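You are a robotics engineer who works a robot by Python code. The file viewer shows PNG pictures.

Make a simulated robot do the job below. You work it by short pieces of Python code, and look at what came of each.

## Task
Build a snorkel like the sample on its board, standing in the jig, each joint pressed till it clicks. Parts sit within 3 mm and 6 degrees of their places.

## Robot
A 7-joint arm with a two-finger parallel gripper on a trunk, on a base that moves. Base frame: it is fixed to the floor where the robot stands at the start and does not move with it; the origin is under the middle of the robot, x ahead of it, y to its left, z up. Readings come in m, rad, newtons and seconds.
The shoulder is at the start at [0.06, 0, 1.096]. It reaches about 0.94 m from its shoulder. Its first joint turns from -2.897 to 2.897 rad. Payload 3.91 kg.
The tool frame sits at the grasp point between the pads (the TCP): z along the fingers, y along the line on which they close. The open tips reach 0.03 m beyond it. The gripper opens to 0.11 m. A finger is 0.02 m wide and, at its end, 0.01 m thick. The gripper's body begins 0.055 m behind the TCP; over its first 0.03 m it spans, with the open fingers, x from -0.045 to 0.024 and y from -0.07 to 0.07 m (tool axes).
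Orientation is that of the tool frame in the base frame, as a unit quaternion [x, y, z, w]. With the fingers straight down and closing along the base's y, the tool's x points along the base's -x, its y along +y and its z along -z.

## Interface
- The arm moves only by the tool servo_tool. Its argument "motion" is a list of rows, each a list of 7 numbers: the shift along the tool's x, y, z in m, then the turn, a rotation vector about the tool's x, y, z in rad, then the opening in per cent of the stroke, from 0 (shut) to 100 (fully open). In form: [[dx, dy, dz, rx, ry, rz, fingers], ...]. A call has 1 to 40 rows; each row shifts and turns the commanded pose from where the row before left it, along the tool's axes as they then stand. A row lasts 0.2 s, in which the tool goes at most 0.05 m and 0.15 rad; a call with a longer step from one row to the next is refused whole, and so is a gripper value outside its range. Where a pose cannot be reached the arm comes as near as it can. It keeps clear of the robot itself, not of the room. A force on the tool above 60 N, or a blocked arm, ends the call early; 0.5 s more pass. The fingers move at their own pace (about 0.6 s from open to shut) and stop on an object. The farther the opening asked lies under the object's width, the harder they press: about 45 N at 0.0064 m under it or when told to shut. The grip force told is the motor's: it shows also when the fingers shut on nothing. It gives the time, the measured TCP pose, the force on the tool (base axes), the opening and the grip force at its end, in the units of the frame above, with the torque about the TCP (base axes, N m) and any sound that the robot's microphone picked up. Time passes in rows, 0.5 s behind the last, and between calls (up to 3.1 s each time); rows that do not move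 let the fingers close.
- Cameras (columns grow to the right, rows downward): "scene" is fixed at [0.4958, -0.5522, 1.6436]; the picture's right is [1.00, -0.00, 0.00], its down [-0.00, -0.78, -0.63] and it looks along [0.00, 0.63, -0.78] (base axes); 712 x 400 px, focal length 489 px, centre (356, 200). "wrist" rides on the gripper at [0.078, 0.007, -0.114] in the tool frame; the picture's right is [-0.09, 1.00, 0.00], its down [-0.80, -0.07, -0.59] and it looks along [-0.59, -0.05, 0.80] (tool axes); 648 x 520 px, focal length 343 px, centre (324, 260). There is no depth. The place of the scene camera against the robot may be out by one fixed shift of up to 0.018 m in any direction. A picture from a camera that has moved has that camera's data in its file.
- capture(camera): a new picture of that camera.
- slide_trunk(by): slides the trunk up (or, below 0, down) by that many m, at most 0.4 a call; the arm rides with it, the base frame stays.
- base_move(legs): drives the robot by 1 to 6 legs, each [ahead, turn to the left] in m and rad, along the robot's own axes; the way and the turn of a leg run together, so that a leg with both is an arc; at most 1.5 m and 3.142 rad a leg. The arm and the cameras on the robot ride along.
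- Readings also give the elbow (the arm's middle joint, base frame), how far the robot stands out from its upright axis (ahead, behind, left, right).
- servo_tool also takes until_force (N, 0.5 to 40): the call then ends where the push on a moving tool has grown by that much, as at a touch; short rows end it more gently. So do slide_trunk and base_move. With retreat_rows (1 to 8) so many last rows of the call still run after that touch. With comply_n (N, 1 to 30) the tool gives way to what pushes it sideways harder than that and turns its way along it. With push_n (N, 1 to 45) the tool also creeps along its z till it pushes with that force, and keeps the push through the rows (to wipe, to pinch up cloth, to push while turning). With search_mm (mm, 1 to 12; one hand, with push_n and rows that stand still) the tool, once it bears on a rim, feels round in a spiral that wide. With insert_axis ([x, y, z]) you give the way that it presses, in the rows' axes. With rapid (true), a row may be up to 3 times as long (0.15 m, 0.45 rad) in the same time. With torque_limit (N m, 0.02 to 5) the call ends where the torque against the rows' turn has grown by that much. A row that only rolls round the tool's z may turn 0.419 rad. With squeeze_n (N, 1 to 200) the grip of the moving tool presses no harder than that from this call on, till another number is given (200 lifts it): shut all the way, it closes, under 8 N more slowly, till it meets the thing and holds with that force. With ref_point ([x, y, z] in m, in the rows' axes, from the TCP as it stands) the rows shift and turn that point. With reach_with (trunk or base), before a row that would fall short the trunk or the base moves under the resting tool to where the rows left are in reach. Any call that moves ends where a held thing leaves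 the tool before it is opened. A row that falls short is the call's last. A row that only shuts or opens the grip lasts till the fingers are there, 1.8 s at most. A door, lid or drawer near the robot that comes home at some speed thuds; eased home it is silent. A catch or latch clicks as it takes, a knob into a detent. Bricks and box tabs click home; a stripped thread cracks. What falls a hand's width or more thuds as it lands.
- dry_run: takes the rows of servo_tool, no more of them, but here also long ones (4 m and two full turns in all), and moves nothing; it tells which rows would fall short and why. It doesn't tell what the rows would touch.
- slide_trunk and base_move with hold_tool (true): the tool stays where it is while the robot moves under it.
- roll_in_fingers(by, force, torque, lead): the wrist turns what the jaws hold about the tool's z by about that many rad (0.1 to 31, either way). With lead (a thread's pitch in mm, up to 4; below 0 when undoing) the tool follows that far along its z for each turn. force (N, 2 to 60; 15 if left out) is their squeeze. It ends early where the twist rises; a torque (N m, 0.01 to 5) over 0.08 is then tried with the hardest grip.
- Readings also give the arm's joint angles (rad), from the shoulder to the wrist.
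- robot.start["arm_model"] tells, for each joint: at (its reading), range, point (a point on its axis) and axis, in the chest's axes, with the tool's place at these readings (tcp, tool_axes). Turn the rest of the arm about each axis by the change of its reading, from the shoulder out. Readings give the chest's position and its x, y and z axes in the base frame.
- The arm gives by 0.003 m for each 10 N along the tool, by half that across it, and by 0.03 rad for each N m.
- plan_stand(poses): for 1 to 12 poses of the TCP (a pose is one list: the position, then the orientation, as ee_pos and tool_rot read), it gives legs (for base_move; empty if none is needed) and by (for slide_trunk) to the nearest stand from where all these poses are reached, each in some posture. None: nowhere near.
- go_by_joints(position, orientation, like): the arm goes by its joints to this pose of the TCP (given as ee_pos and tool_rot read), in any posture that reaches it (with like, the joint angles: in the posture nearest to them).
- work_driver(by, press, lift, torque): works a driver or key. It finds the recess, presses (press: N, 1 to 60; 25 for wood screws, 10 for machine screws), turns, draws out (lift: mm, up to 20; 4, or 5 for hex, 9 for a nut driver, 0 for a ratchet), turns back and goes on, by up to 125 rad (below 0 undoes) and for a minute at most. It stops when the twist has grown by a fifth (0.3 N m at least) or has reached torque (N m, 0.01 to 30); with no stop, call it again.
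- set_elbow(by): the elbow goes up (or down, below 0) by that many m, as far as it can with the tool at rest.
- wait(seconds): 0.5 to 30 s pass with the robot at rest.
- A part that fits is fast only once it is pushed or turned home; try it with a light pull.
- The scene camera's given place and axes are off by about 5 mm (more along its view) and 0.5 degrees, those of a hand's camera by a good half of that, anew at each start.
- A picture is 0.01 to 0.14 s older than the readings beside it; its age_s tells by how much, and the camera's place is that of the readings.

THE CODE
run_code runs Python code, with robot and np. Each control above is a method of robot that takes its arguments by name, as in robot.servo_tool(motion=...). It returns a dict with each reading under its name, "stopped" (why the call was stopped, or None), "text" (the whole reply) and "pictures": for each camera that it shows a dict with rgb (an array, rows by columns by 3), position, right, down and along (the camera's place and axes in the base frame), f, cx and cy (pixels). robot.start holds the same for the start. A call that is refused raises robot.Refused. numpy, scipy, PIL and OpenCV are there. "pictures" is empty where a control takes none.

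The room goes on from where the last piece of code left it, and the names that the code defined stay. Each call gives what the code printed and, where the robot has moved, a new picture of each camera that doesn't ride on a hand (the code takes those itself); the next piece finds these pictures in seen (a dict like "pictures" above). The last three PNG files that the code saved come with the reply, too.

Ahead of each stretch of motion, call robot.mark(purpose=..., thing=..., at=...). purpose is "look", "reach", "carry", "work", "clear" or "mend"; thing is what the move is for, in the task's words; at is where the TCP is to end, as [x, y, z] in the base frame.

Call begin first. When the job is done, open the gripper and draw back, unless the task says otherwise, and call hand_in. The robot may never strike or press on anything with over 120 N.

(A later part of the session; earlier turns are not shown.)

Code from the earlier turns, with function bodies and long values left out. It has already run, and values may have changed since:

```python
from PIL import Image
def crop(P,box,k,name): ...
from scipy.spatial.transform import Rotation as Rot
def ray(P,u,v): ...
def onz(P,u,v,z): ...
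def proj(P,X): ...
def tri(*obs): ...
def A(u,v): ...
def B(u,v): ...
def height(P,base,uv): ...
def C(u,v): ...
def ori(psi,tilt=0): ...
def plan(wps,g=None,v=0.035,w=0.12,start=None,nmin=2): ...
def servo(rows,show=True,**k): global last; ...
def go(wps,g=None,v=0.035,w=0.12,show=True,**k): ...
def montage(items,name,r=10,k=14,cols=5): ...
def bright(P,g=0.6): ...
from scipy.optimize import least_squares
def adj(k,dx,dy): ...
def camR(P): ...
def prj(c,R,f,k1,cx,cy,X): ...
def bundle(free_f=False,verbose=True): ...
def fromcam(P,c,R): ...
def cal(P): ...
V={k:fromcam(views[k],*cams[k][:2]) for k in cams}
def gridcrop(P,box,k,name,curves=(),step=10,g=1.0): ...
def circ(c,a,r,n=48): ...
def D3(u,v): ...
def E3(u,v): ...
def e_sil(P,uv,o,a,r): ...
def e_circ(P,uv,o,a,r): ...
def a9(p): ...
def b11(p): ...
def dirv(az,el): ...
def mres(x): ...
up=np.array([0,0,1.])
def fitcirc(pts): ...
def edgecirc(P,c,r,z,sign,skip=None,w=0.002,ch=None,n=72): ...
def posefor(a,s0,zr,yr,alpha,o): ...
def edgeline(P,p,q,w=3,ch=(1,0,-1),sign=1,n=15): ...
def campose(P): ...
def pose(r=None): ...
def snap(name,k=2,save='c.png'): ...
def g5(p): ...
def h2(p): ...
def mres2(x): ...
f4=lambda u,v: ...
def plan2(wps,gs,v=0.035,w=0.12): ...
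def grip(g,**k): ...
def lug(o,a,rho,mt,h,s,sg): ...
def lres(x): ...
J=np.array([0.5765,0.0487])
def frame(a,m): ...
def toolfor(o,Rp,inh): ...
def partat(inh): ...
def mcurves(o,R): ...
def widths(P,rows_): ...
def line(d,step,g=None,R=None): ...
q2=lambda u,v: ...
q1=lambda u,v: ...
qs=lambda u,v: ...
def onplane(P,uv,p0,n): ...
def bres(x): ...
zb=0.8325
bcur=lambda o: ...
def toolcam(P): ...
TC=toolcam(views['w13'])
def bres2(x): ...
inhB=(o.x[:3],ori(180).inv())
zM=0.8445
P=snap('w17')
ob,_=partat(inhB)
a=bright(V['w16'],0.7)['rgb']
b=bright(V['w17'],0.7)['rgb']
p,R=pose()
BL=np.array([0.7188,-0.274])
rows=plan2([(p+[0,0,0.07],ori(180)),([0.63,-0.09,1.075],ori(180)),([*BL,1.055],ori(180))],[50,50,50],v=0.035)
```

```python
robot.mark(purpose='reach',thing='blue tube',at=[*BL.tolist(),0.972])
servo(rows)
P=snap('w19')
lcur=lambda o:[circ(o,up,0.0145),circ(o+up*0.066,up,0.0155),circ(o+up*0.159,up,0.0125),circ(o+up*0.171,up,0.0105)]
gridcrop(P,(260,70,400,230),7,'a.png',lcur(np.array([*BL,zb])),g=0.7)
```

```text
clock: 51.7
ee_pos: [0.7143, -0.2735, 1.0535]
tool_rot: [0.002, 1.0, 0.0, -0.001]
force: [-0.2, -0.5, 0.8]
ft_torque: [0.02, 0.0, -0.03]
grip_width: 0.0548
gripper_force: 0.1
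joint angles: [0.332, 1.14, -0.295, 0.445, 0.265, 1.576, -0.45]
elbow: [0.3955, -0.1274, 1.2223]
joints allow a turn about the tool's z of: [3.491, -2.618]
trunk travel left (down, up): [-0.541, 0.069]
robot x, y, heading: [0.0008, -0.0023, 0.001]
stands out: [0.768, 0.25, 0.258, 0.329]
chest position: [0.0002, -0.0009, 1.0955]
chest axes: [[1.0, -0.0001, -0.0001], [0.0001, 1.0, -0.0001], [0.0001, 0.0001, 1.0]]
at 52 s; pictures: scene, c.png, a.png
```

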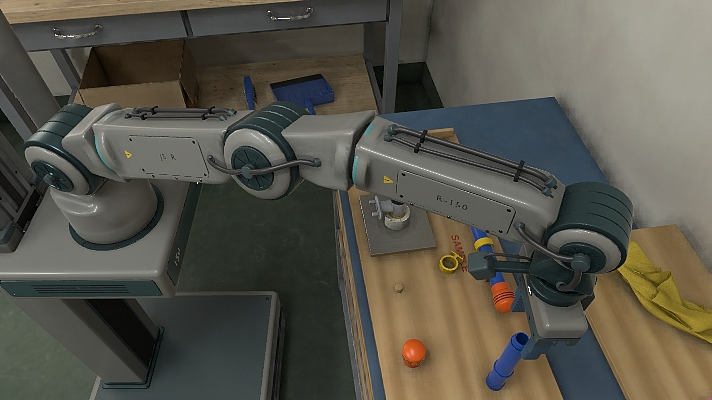

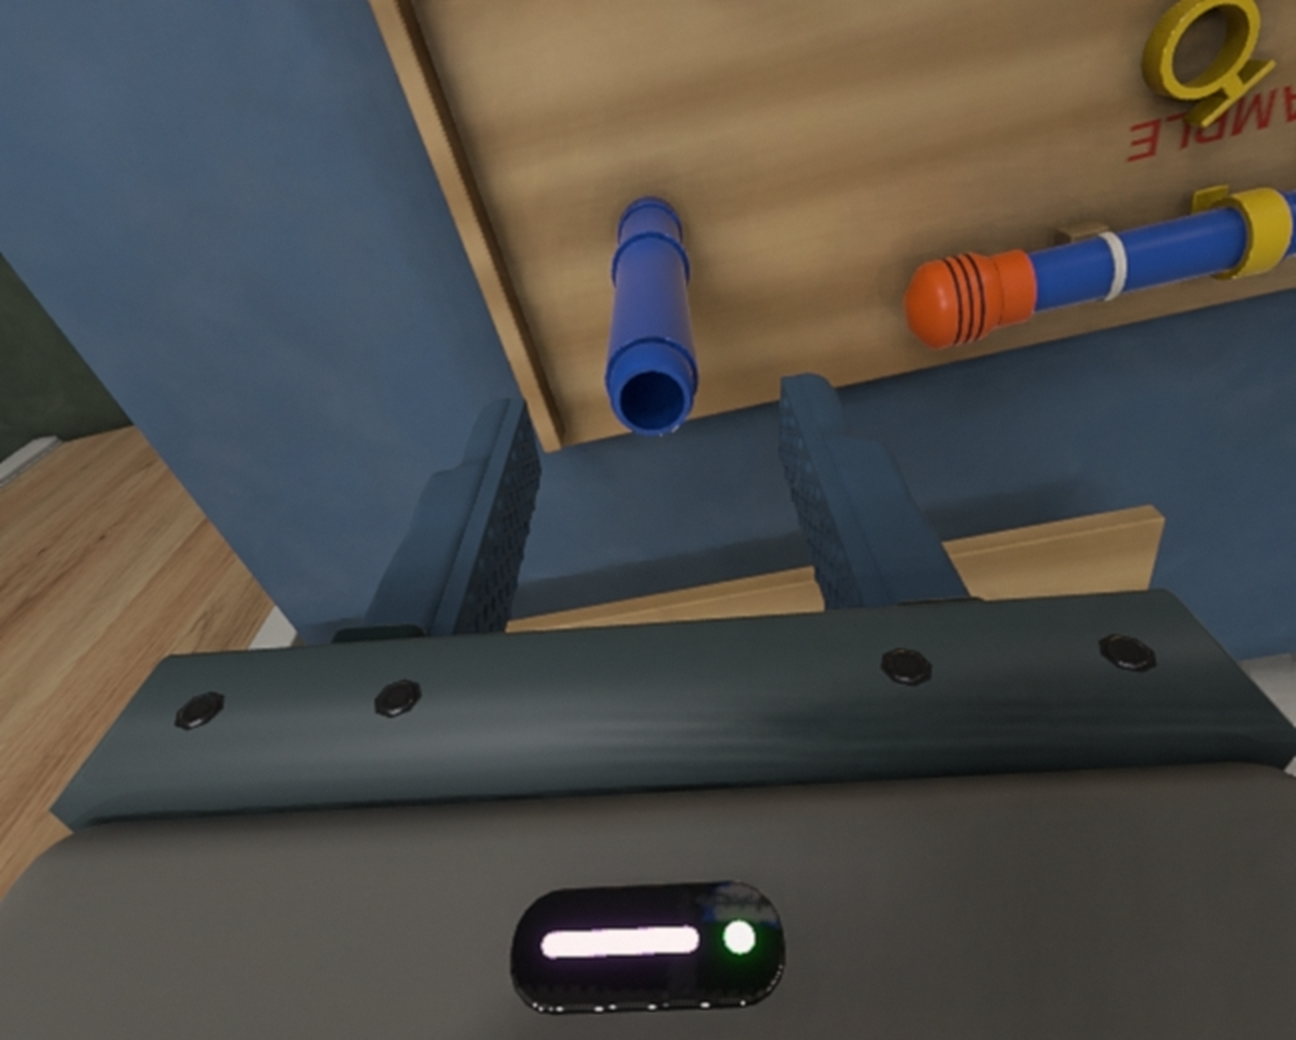

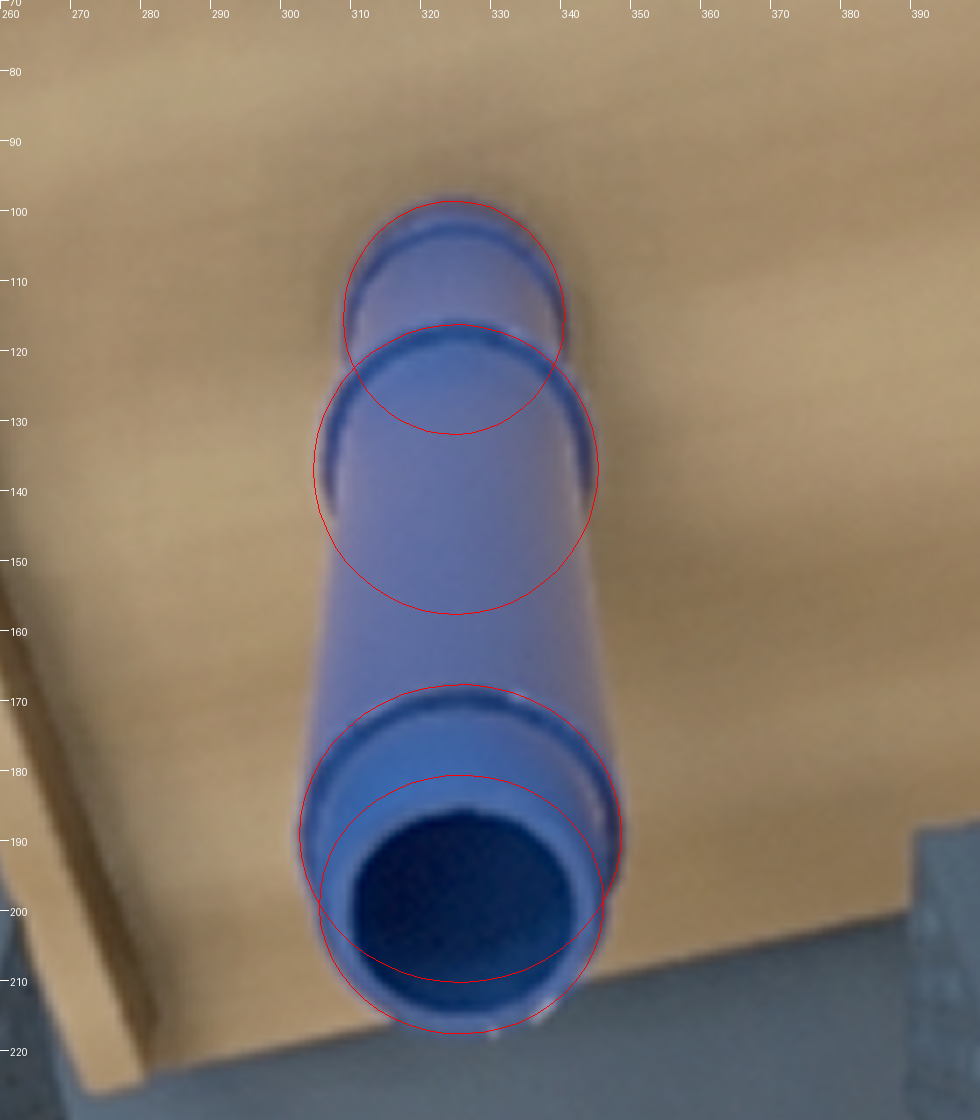

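```python
p,R=pose();print(p)
go([([p[0]+0.001,BL[1],0.972],ori(180))],g=40,v=0.025)
P=snap('w20');print(pose()[0],pose()[1].as_matrix())
gridcrop(P,(260,90,400,320),5,'a.png',lcur(np.array([*BL,zb])),g=0.7)
```

```text
[ 0.7149 -0.2728  1.0539]
clock: 53.4
ee_pos: [0.7178, -0.2747, 0.9712]
tool_rot: [-0.002, 1.0, 0.001, 0.002]
force: [0.2, -0.3, -0.9]
ft_torque: [0.05, -0.02, -0.01]
grip_width: 0.044
gripper_force: 0.1
joint angles: [0.311, 1.157, -0.279, 0.648, 0.262, 1.354, -0.485]
elbow: [0.4, -0.1184, 1.2152]
joints allow a turn about the tool's z of: [3.665, -2.618]
trunk travel left (down, up): [-0.541, 0.069]
robot x, y, heading: [0.0008, -0.0023, 0.001]
stands out: [0.77, 0.25, 0.258, 0.33]
chest position: [0.0003, -0.001, 1.0954]
chest axes: [[1.0, 0.0, -0.0002], [0.0, 1.0, 0.0], [0.0002, 0.0, 1.0]]
[ 0.7181 -0.2747  0.9716] [[-1.     -0.0034  0.0048]
 [-0.0034  1.      0.0013]
 [-0.0048  0.0013 -1.    ]]
at 53 s; pictures: scene, c.png, a.png
```

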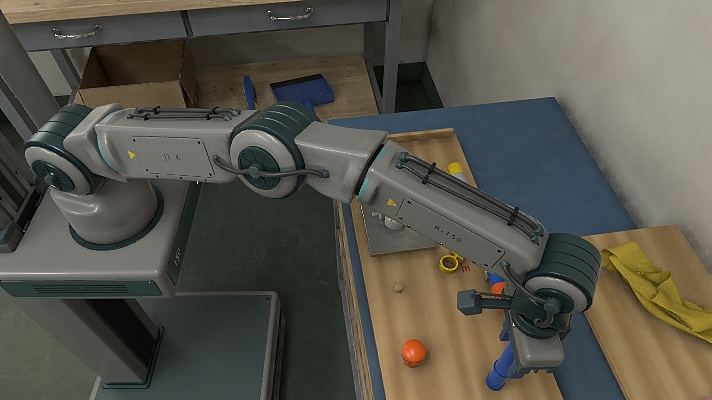

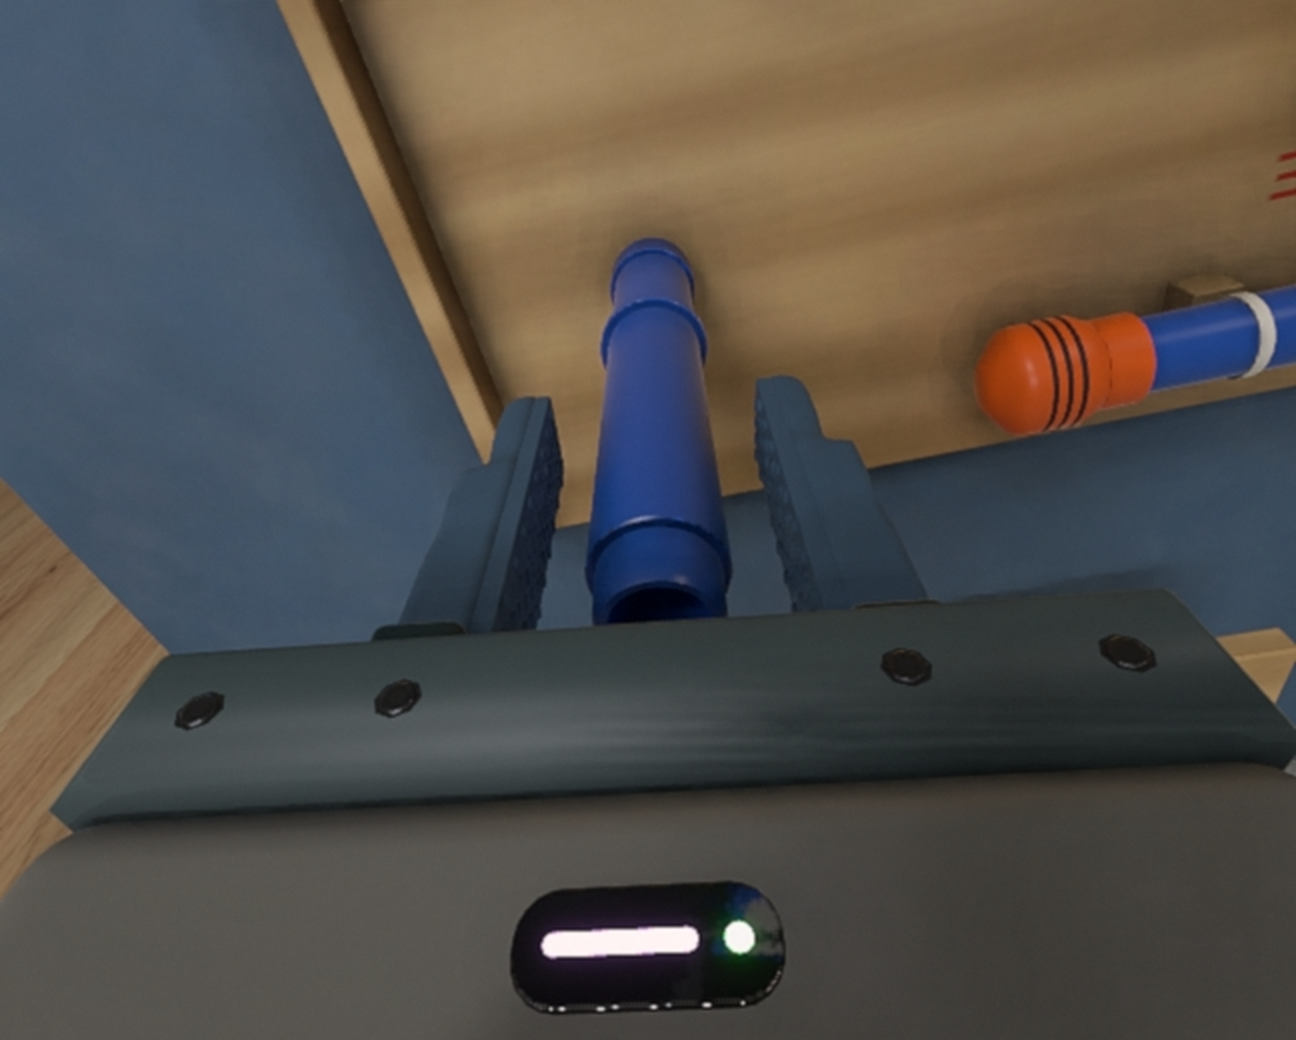

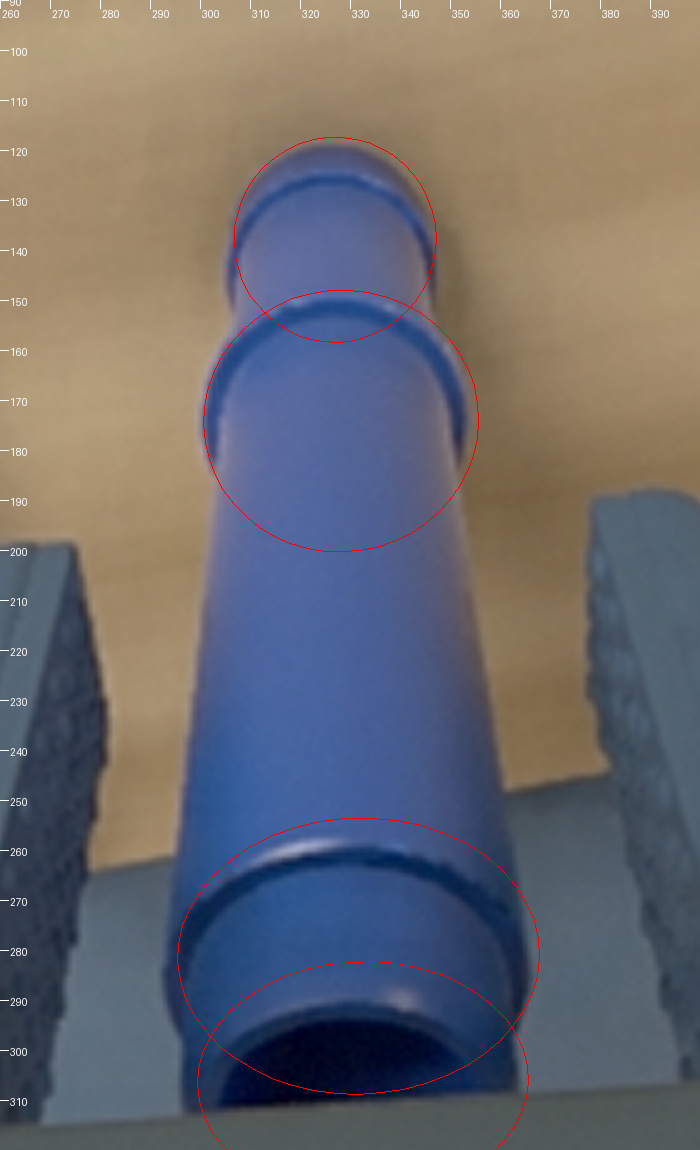

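```python
grip(0,squeeze_n=45)
P=snap('w21');print(pose()[0],pose()[1].as_matrix())
gridcrop(P,(285,105,375,200),10,'a.png',g=0.7);gridcrop(P,(285,230,375,320),10,'b.png',g=0.6)
```

```text
clock: 54.0
ee_pos: [0.7178, -0.2749, 0.9713]
tool_rot: [-0.002, 1.0, 0.001, 0.002]
force: [-0.5, 0.0, 0.4]
mean force: [-0.04, -0.2, 0.16]
ft_torque: [0.02, 0.02, 0.01]
grip_width: 0.0247
gripper_force: 45.4
joint angles: [0.311, 1.159, -0.279, 0.646, 0.262, 1.356, -0.485]
elbow: [0.4, -0.1184, 1.2152]
joints allow a turn about the tool's z of: [3.665, -2.618]
trunk travel left (down, up): [-0.541, 0.069]
robot x, y, heading: [0.0008, -0.0023, 0.001]
stands out: [0.77, 0.25, 0.258, 0.33]
chest position: [0.0002, -0.001, 1.0955]
chest axes: [[1.0, 0.0, -0.0001], [0.0, 1.0, 0.0], [0.0001, 0.0, 1.0]]
[ 0.7182 -0.2748  0.9716] [[-1.     -0.0034  0.0047]
 [-0.0034  1.      0.0012]
 [-0.0047  0.0012 -1.    ]]
at 54 s; pictures: scene, c.png, a.png, b.png
```

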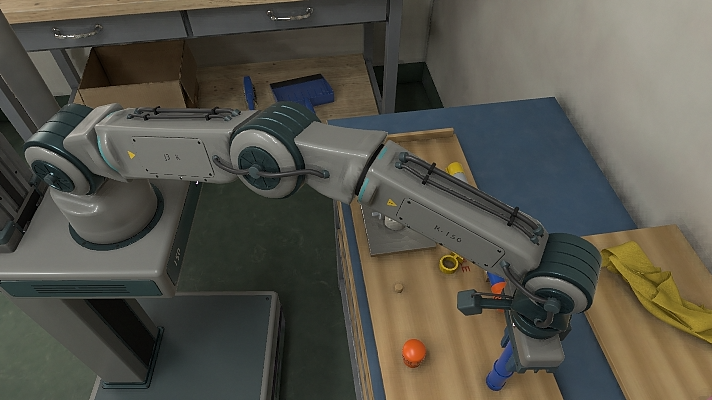

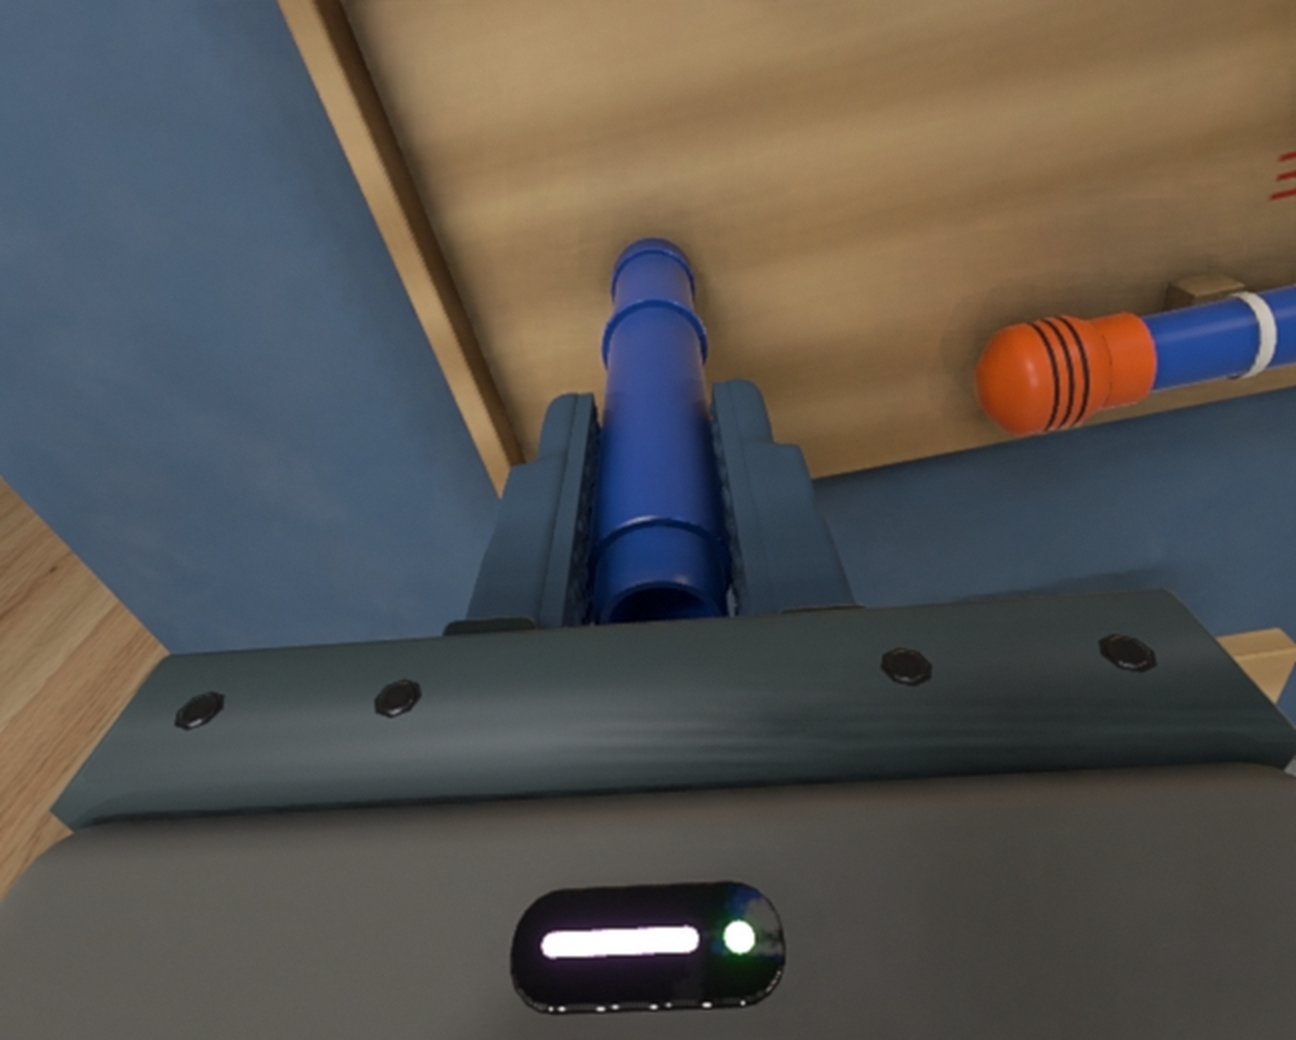

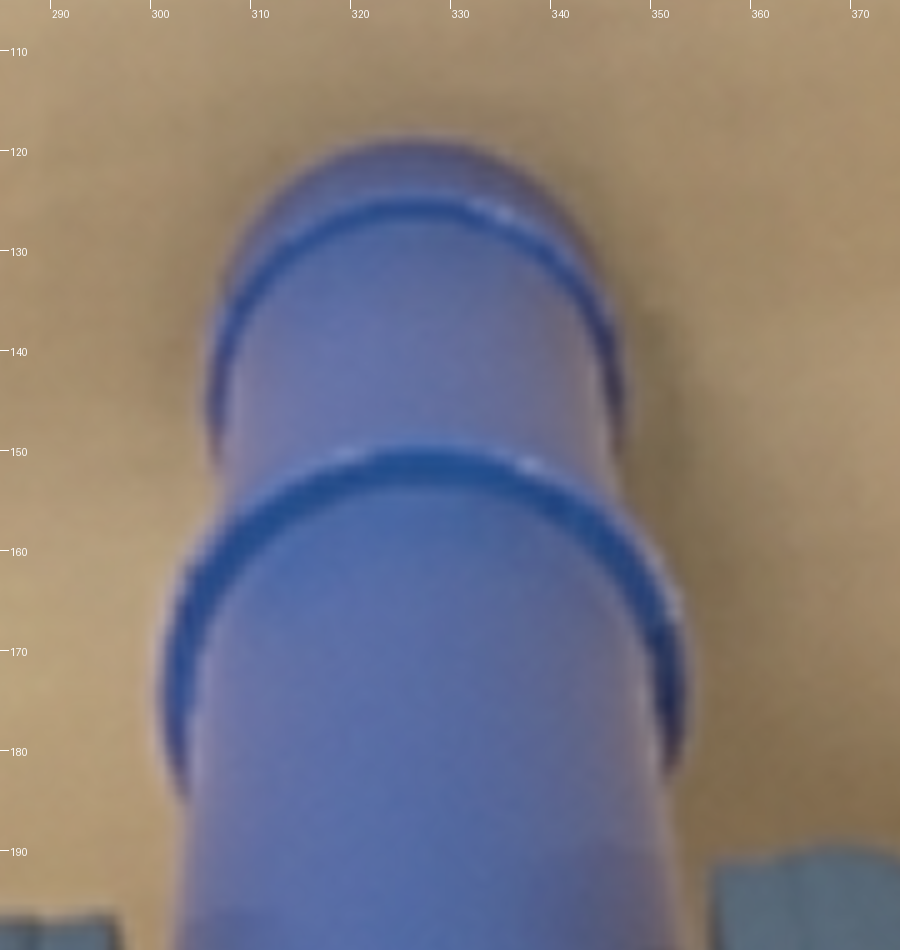

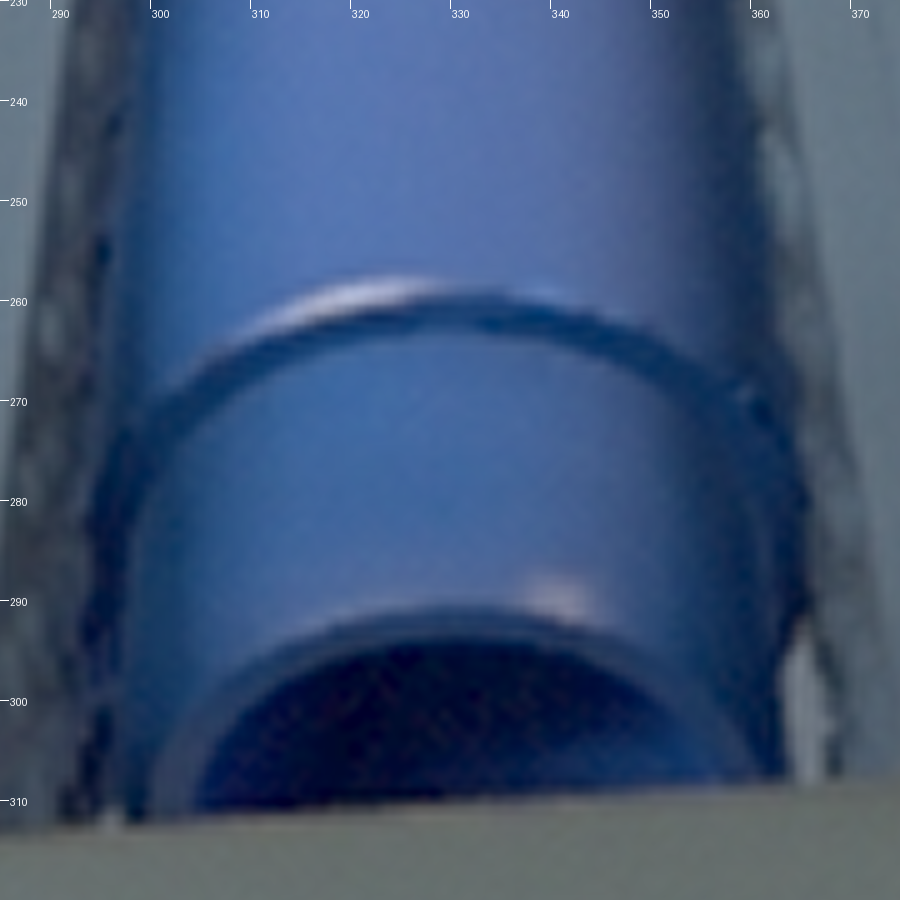

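```python
def lres3(x):
    o=x[:3];a=np.array([x[3],x[4],-1]);a/=np.linalg.norm(a);Hs,rso,Hc,rcol,H1=x[5:10];f=lambda u,v:(285+u/10,105+v/10);g=lambda u,v:(285+u/10,230+v/10);r=[]
    r+=[e_circ(TC,f(*p),o,a,rso) for p in[(412,138),(300,178),(530,180)]]+[e_circ(TC,f(*p),o+a*Hs,a,rso) for p in[(415,197),(207,400),(626,400)]]+[e_circ(TC,f(*p),o+a*Hc,a,rcol) for p in[(425,446),(163,680),(686,680),(250,510),(600,507)]]
    r+=[e_circ(TC,g(*p),o+a*H1,a,0.0123) for p in[(450,292),(150,415),(720,365)]]+[e_sil(TC,f(172,930),o,a,0.0125),e_sil(TC,f(676,860),o,a,0.0125)]
    r+=[(o[2]-0.139)/0.0005,(x[3]+0.004)/0.004,x[4]/0.004,(H1-0.160)/0.001,(Hs-0.015)/0.002,(Hc-0.066)/0.001]
    return np.array(r)
o=least_squares(lres3,[0,0,0.139,0,0,0.015,0.014,0.066,0.015,0.16],x_scale=0.001);print(o.x,o.fun.round(1))
aL=np.array([o.x[3],o.x[4],-1]);aL/=np.linalg.norm(aL);inhL=(o.x[:3],frame(aL,np.array([-1.,0,0])));lp=o.x.copy()
zBk=0.910;J2=np.array([0.5767,0.0484])
tgt=toolfor([*J2,zBk+0.0818+0.010],Rot.identity(),inhL);print(tgt[0],tgt[1].as_matrix())
p,R=pose()
robot.mark(purpose='carry',thing='blue tube',at=tgt[0].tolist())
rows=plan([(p+[0,0,0.028],R),([0.66,-0.17,1.09],tgt[1]),(tgt[0]+[0.008,-0.04,0.018],tgt[1]),tgt],v=0.032)
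print(robot.dry_run(motion=rows)['text'])
for r in rows:
    p=p+R.apply(r[:3]);R=R*Rot.from_rotvec(r[3:6]);print(p+R.apply(inhL[0]),end=' ')
```

```text
[-0.0005  0.      0.1389 -0.0046  0.001   0.0148  0.0142  0.0656  0.015   0.1606] [ 0.   0.2  0.4  0.1  0.2  0.2  0.2  0.3  0.4  0.1  0.2  0.7  0.1  0.5  0.5  0.2 -0.2 -0.2  0.3  0.6 -0.1 -0.4]
[0.5755 0.0483 1.1407] [[-1.     -0.      0.0046]
 [ 0.      1.      0.001 ]
 [-0.0046  0.001  -1.    ]]
every row is in reach
[ 0.7193 -0.2746  0.8436] [ 0.7193 -0.2746  0.8628] [ 0.7142 -0.2659  0.8856] [ 0.7027 -0.2459  0.9058] [ 0.6876 -0.2194  0.9237] [ 0.6721 -0.191   0.9395] [ 0.6591 -0.1656  0.9535] [ 0.6468 -0.1411  0.9674] [ 0.634  -0.1153  0.9814] [ 0.6212 -0.0886  0.9944] [ 0.6091 -0.0614  1.0057] [ 0.5981 -0.0338  1.0142] [ 0.5888 -0.0064  1.0191] [0.5818 0.0208 1.0172] [0.5782 0.0392 1.0074] [0.5767 0.0484 1.0018]
at 54 s; pictures: scene
```

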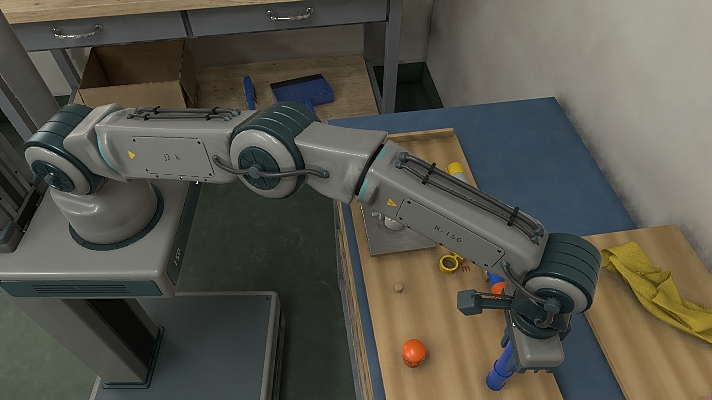

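```python
servo(rows)
P=snap('w22');ob,Rb=partat(inhL);print(ob,Rb.apply(up))
gridcrop(P,(285,80,375,170),12,'a.png',[circ([*J2,zBk+0.0696],up,0.013),circ([*J2,zBk+0.0818],up,0.0105),(circ(ob,up,0.0142),'lime'),(circ([*J,0.872],up,0.026),'cyan')],g=0.55)
Sx=cal(robot.capture(camera='scene')['pictures']['scene']);V['s22']=Sx
gridcrop(Sx,(370,110,440,240),9,'b.png',[circ([*J2,zBk+0.0696],up,0.013),circ([*J2,zBk+0.0818],up,0.0105),(circ(ob,up,0.0142),'lime')],g=0.7)
```

```text
clock: 57.6
ee_pos: [0.5783, 0.0489, 1.142]
tool_rot: [0.003, 1.0, -0.001, 0.001]
force: [-0.7, 0.2, -1.1]
ft_torque: [-0.01, 0.0, 0.04]
grip_width: 0.0247
gripper_force: 44.8
joint angles: [-0.325, 0.4, -0.309, 1.541, 0.124, 1.222, 0.0]
elbow: [0.2367, 0.048, 1.4292]
joints allow a turn about the tool's z of: [3.665, -3.142]
trunk travel left (down, up): [-0.541, 0.069]
robot x, y, heading: [0.0008, -0.0023, 0.001]
stands out: [0.622, 0.25, 0.258, 0.258]
chest position: [0.0002, -0.0008, 1.095]
chest axes: [[1.0, 0.0, -0.0001], [0.0, 1.0, -0.0001], [0.0001, 0.0001, 1.0]]
[0.5787 0.0491 1.0028] [0.0027 0.0033 1.    ]
at 58 s; pictures: scene, c.png, a.png, b.png
```

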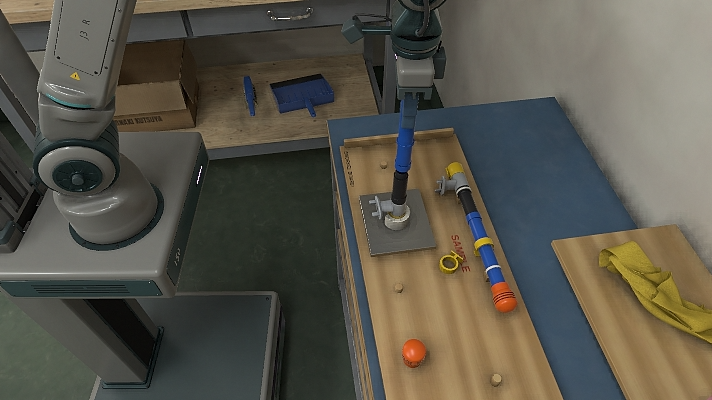

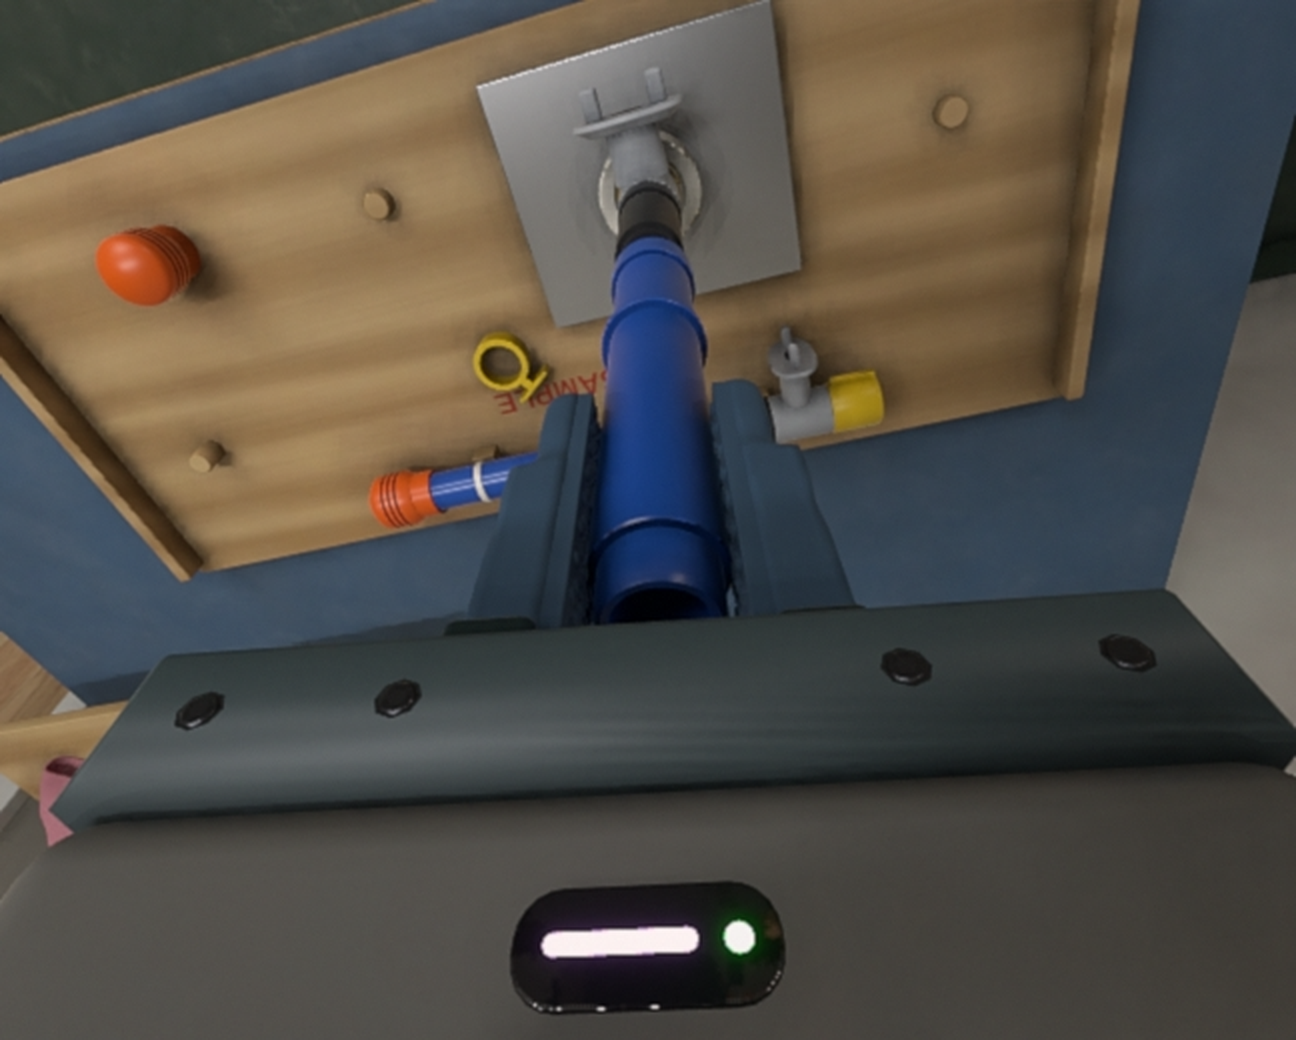

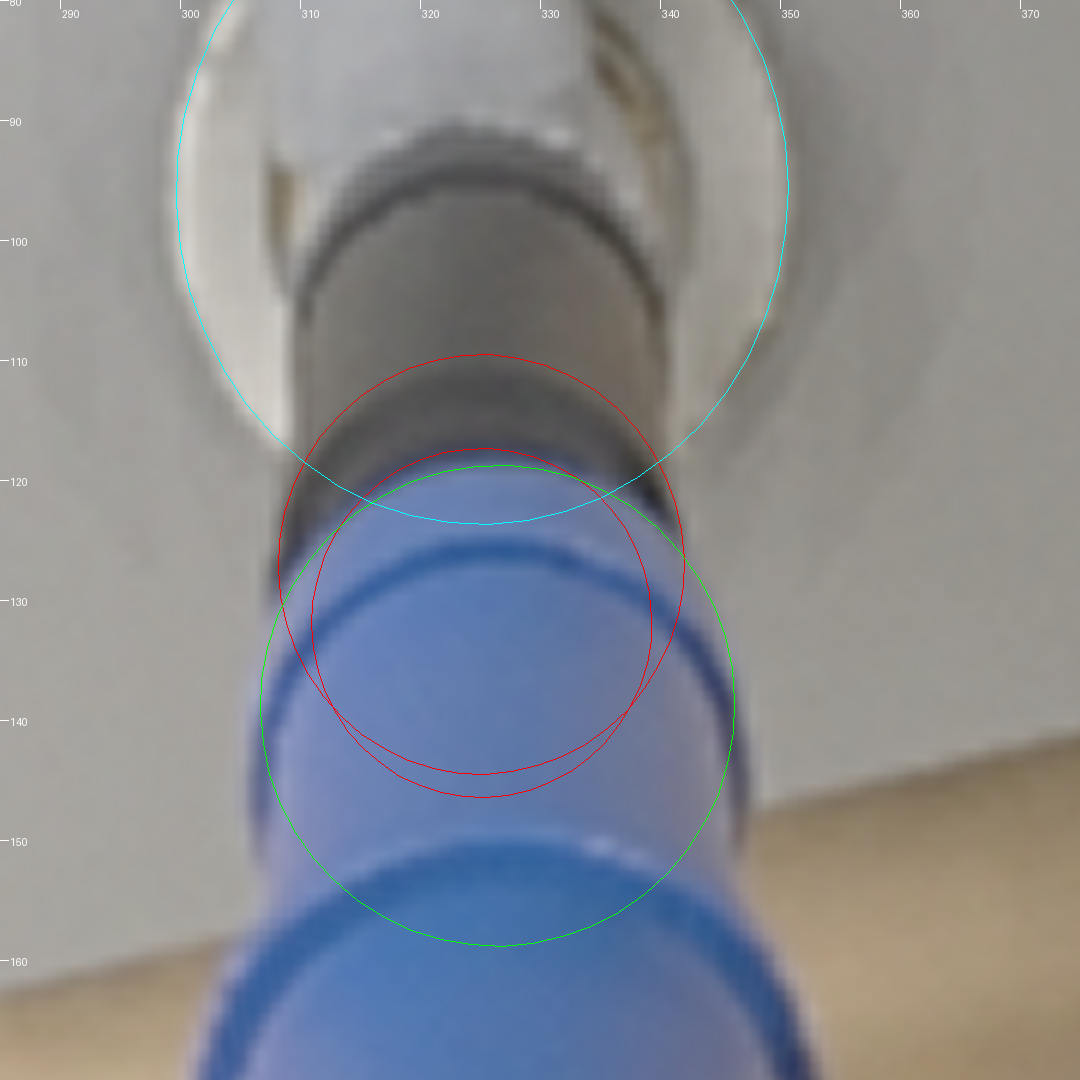

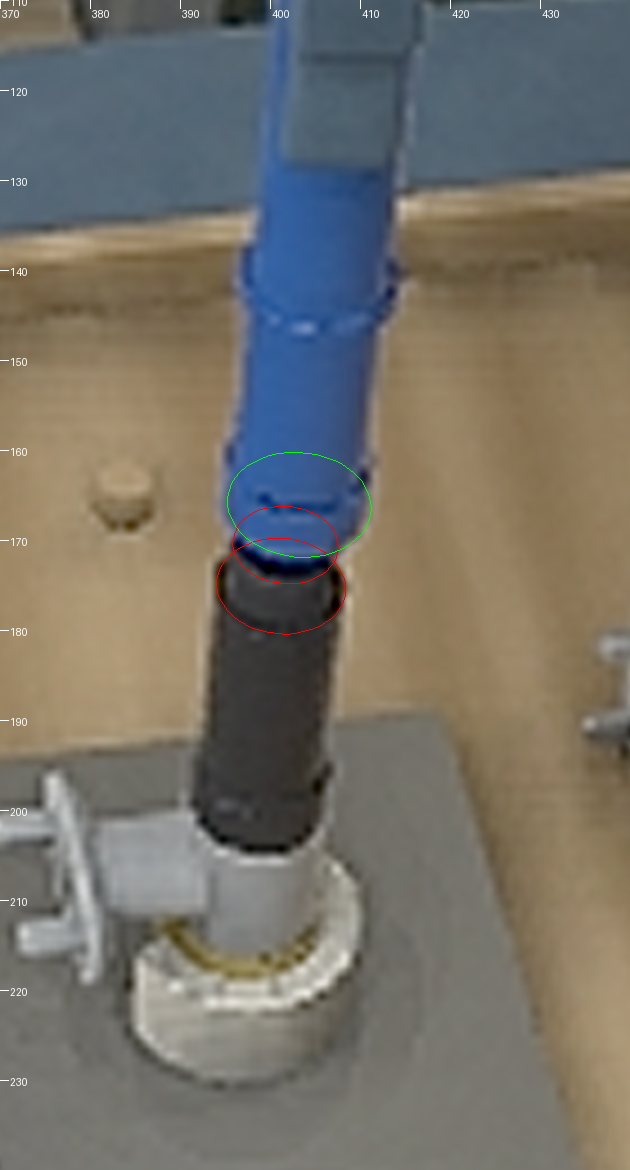

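```python
p,R=pose()
robot.mark(purpose='work',thing='blue tube',at=(p+[-0.0011,-0.0007,-0.0232]).tolist())
r=servo(line([-0.0011,-0.0007,-0.004],0.002)+line([0,0,-0.026],0.0025),until_force=14)
P=snap('w23');ob,Rb=partat(inhL);print(ob,ob[2]-zBk-0.0696)
gridcrop(P,(285,80,375,170),10,'a.png',[circ([*J2,zBk+0.0696],up,0.013),(circ(ob,up,0.0142),'lime'),(circ([*J,0.872],up,0.026),'cyan')],g=0.55)
```

```text
clock: 61.1
ee_pos: [0.5751, 0.0484, 1.119]
tool_rot: [0.003, 1.0, -0.001, 0.001]
force: [-1.2, 0.2, 1.7]
ft_torque: [0.01, -0.03, 0.01]
grip_width: 0.0247
gripper_force: 45.4
joint angles: [-0.321, 0.408, -0.304, 1.59, 0.127, 1.161, -0.005]
elbow: [0.2353, 0.0454, 1.4285]
joints allow a turn about the tool's z of: [3.665, -4.014]
trunk travel left (down, up): [-0.54, 0.07]
robot x, y, heading: [0.0008, -0.0023, 0.001]
stands out: [0.62, 0.25, 0.258, 0.258]
chest position: [-0.0, -0.0009, 1.0949]
chest axes: [[1.0, 0.0, 0.0002], [0.0, 1.0, -0.0001], [-0.0002, 0.0001, 1.0]]
heard: snap
stopped in row 14: the force on the tool changed by as much as was asked; the commanded pose now lies on the row's line, as far along as the tool got
[0.5757 0.0482 0.9803] 0.000674523807132843
at 61 s; pictures: scene, c.png, a.png
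```

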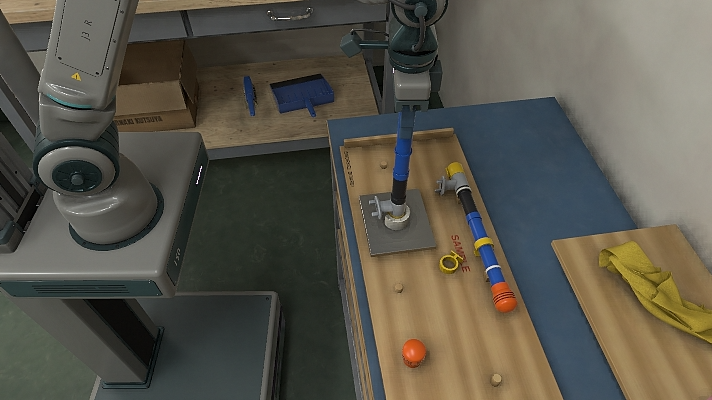

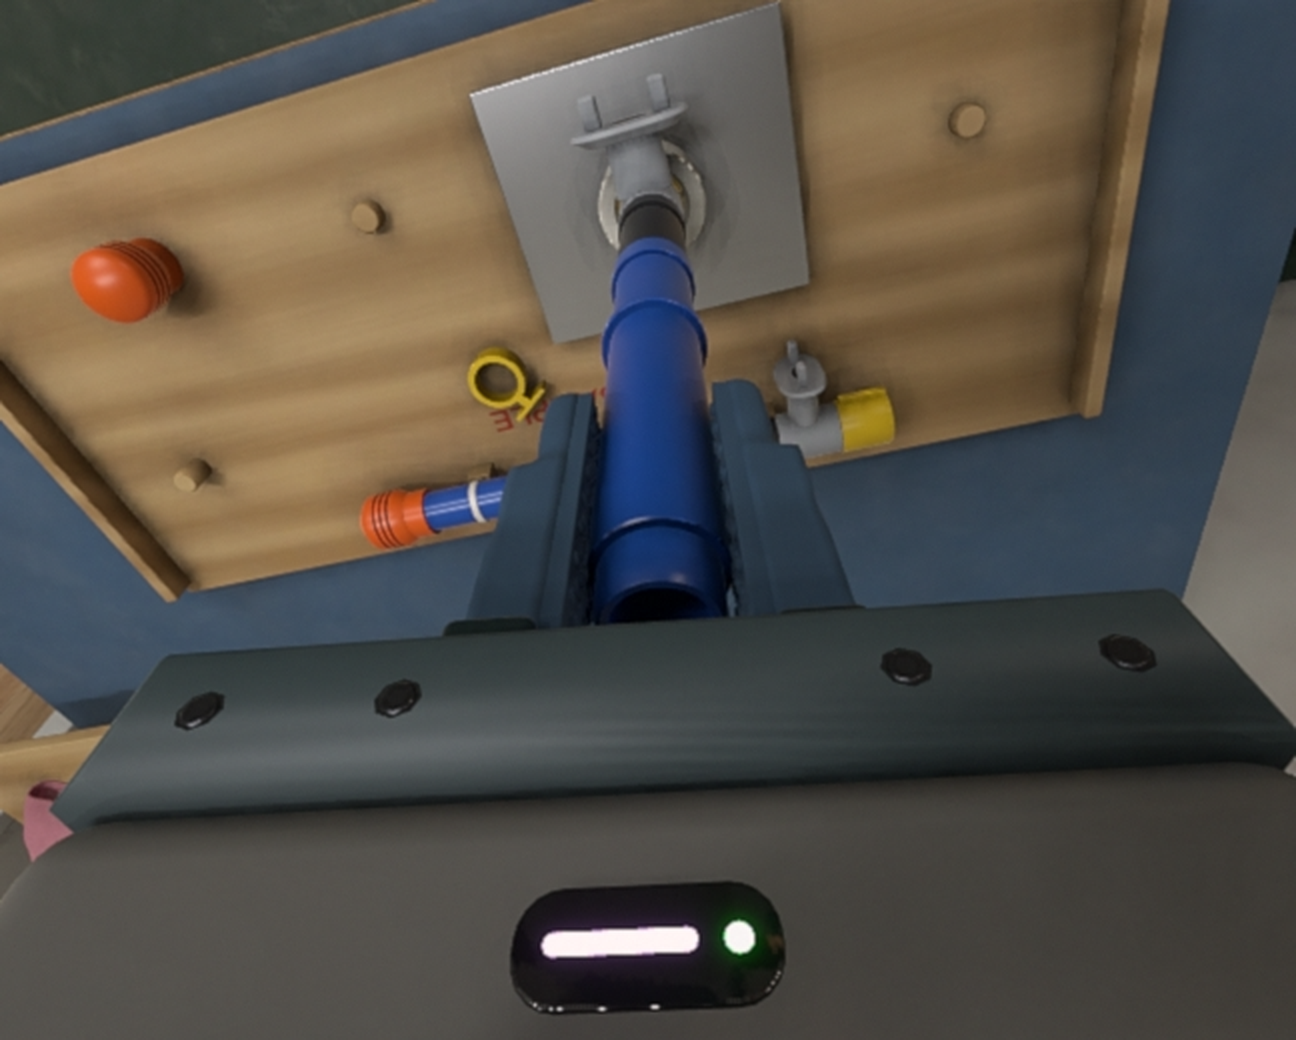

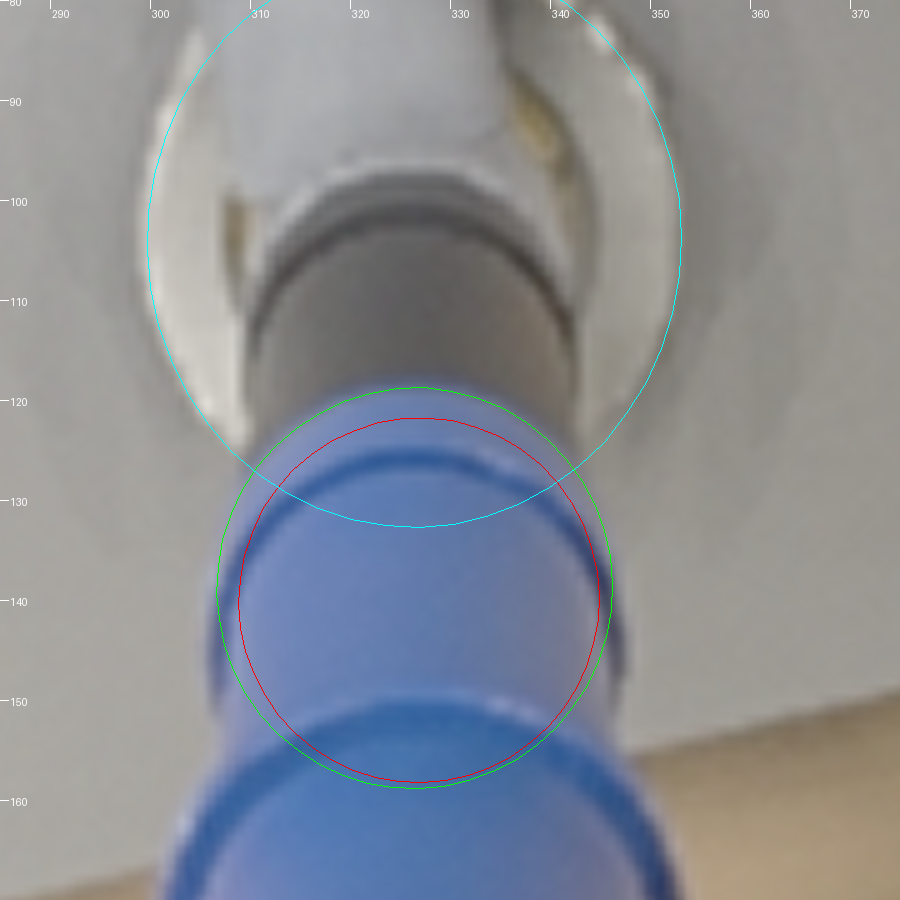

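```python
r=servo(line([0,0,0.0045],0.0015),until_force=4)
P=snap('w24',save=None);print(partat(inhL)[0])
a=bright(V['w23'],0.7)['rgb'];b=bright(V['w24'],0.7)['rgb']
Image.fromarray(np.concatenate([a[25:145,275:365],b[25:145,275:365]],1)).resize((180*7,120*7),Image.BICUBIC).save('a.png')
ims=[]
def tile(P,c,r,k):
    u,v=np.round(proj(P,c)).astype(int);gridcrop(P,(u-r,v-r,u+r,v+r),k,'t.png',g=0.75);print((u-r,v-r),k);return Image.open('t.png').copy()
cc=np.array([0.675,-0.05,0.846])
ims=[tile(V['w1'],cc,30,11),tile(V['w19'],cc,41,8),tile(V['w23'],cc,30,11),tile(V['w9'],cc,41,8)]
im=Image.new('RGB',(1320,1320))
for i,t in enumerate(ims): im.paste(t,((i%2)*660,(i//2)*660))
im.save('b.png')
import os;os.remove('t.png')
```

```text
clock: 62.2
ee_pos: [0.5747, 0.0485, 1.1244]
tool_rot: [0.003, 1.0, 0.0, 0.001]
force: [1.2, -0.3, -0.7]
ft_torque: [0.06, -0.06, 0.01]
grip_width: 0.0247
gripper_force: 44.9
joint angles: [-0.319, 0.407, -0.304, 1.583, 0.127, 1.171, -0.005]
elbow: [0.239, 0.0475, 1.4284]
joints allow a turn about the tool's z of: [3.665, -3.84]
trunk travel left (down, up): [-0.54, 0.07]
robot x, y, heading: [0.0008, -0.0023, 0.001]
stands out: [0.62, 0.25, 0.258, 0.258]
chest position: [0.0001, -0.001, 1.095]
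chest axes: [[1.0, 0.0, 0.0], [0.0, 1.0, 0.0], [0.0, 0.0, 1.0]]
[0.5758 0.0483 0.9848]
(np.int64(273), np.int64(190)) 11
(np.int64(566), np.int64(-9)) 8
(np.int64(223), np.int64(165)) 11
(np.int64(351), np.int64(-13)) 8
at 62 s; pictures: scene, a.png, b.png
```

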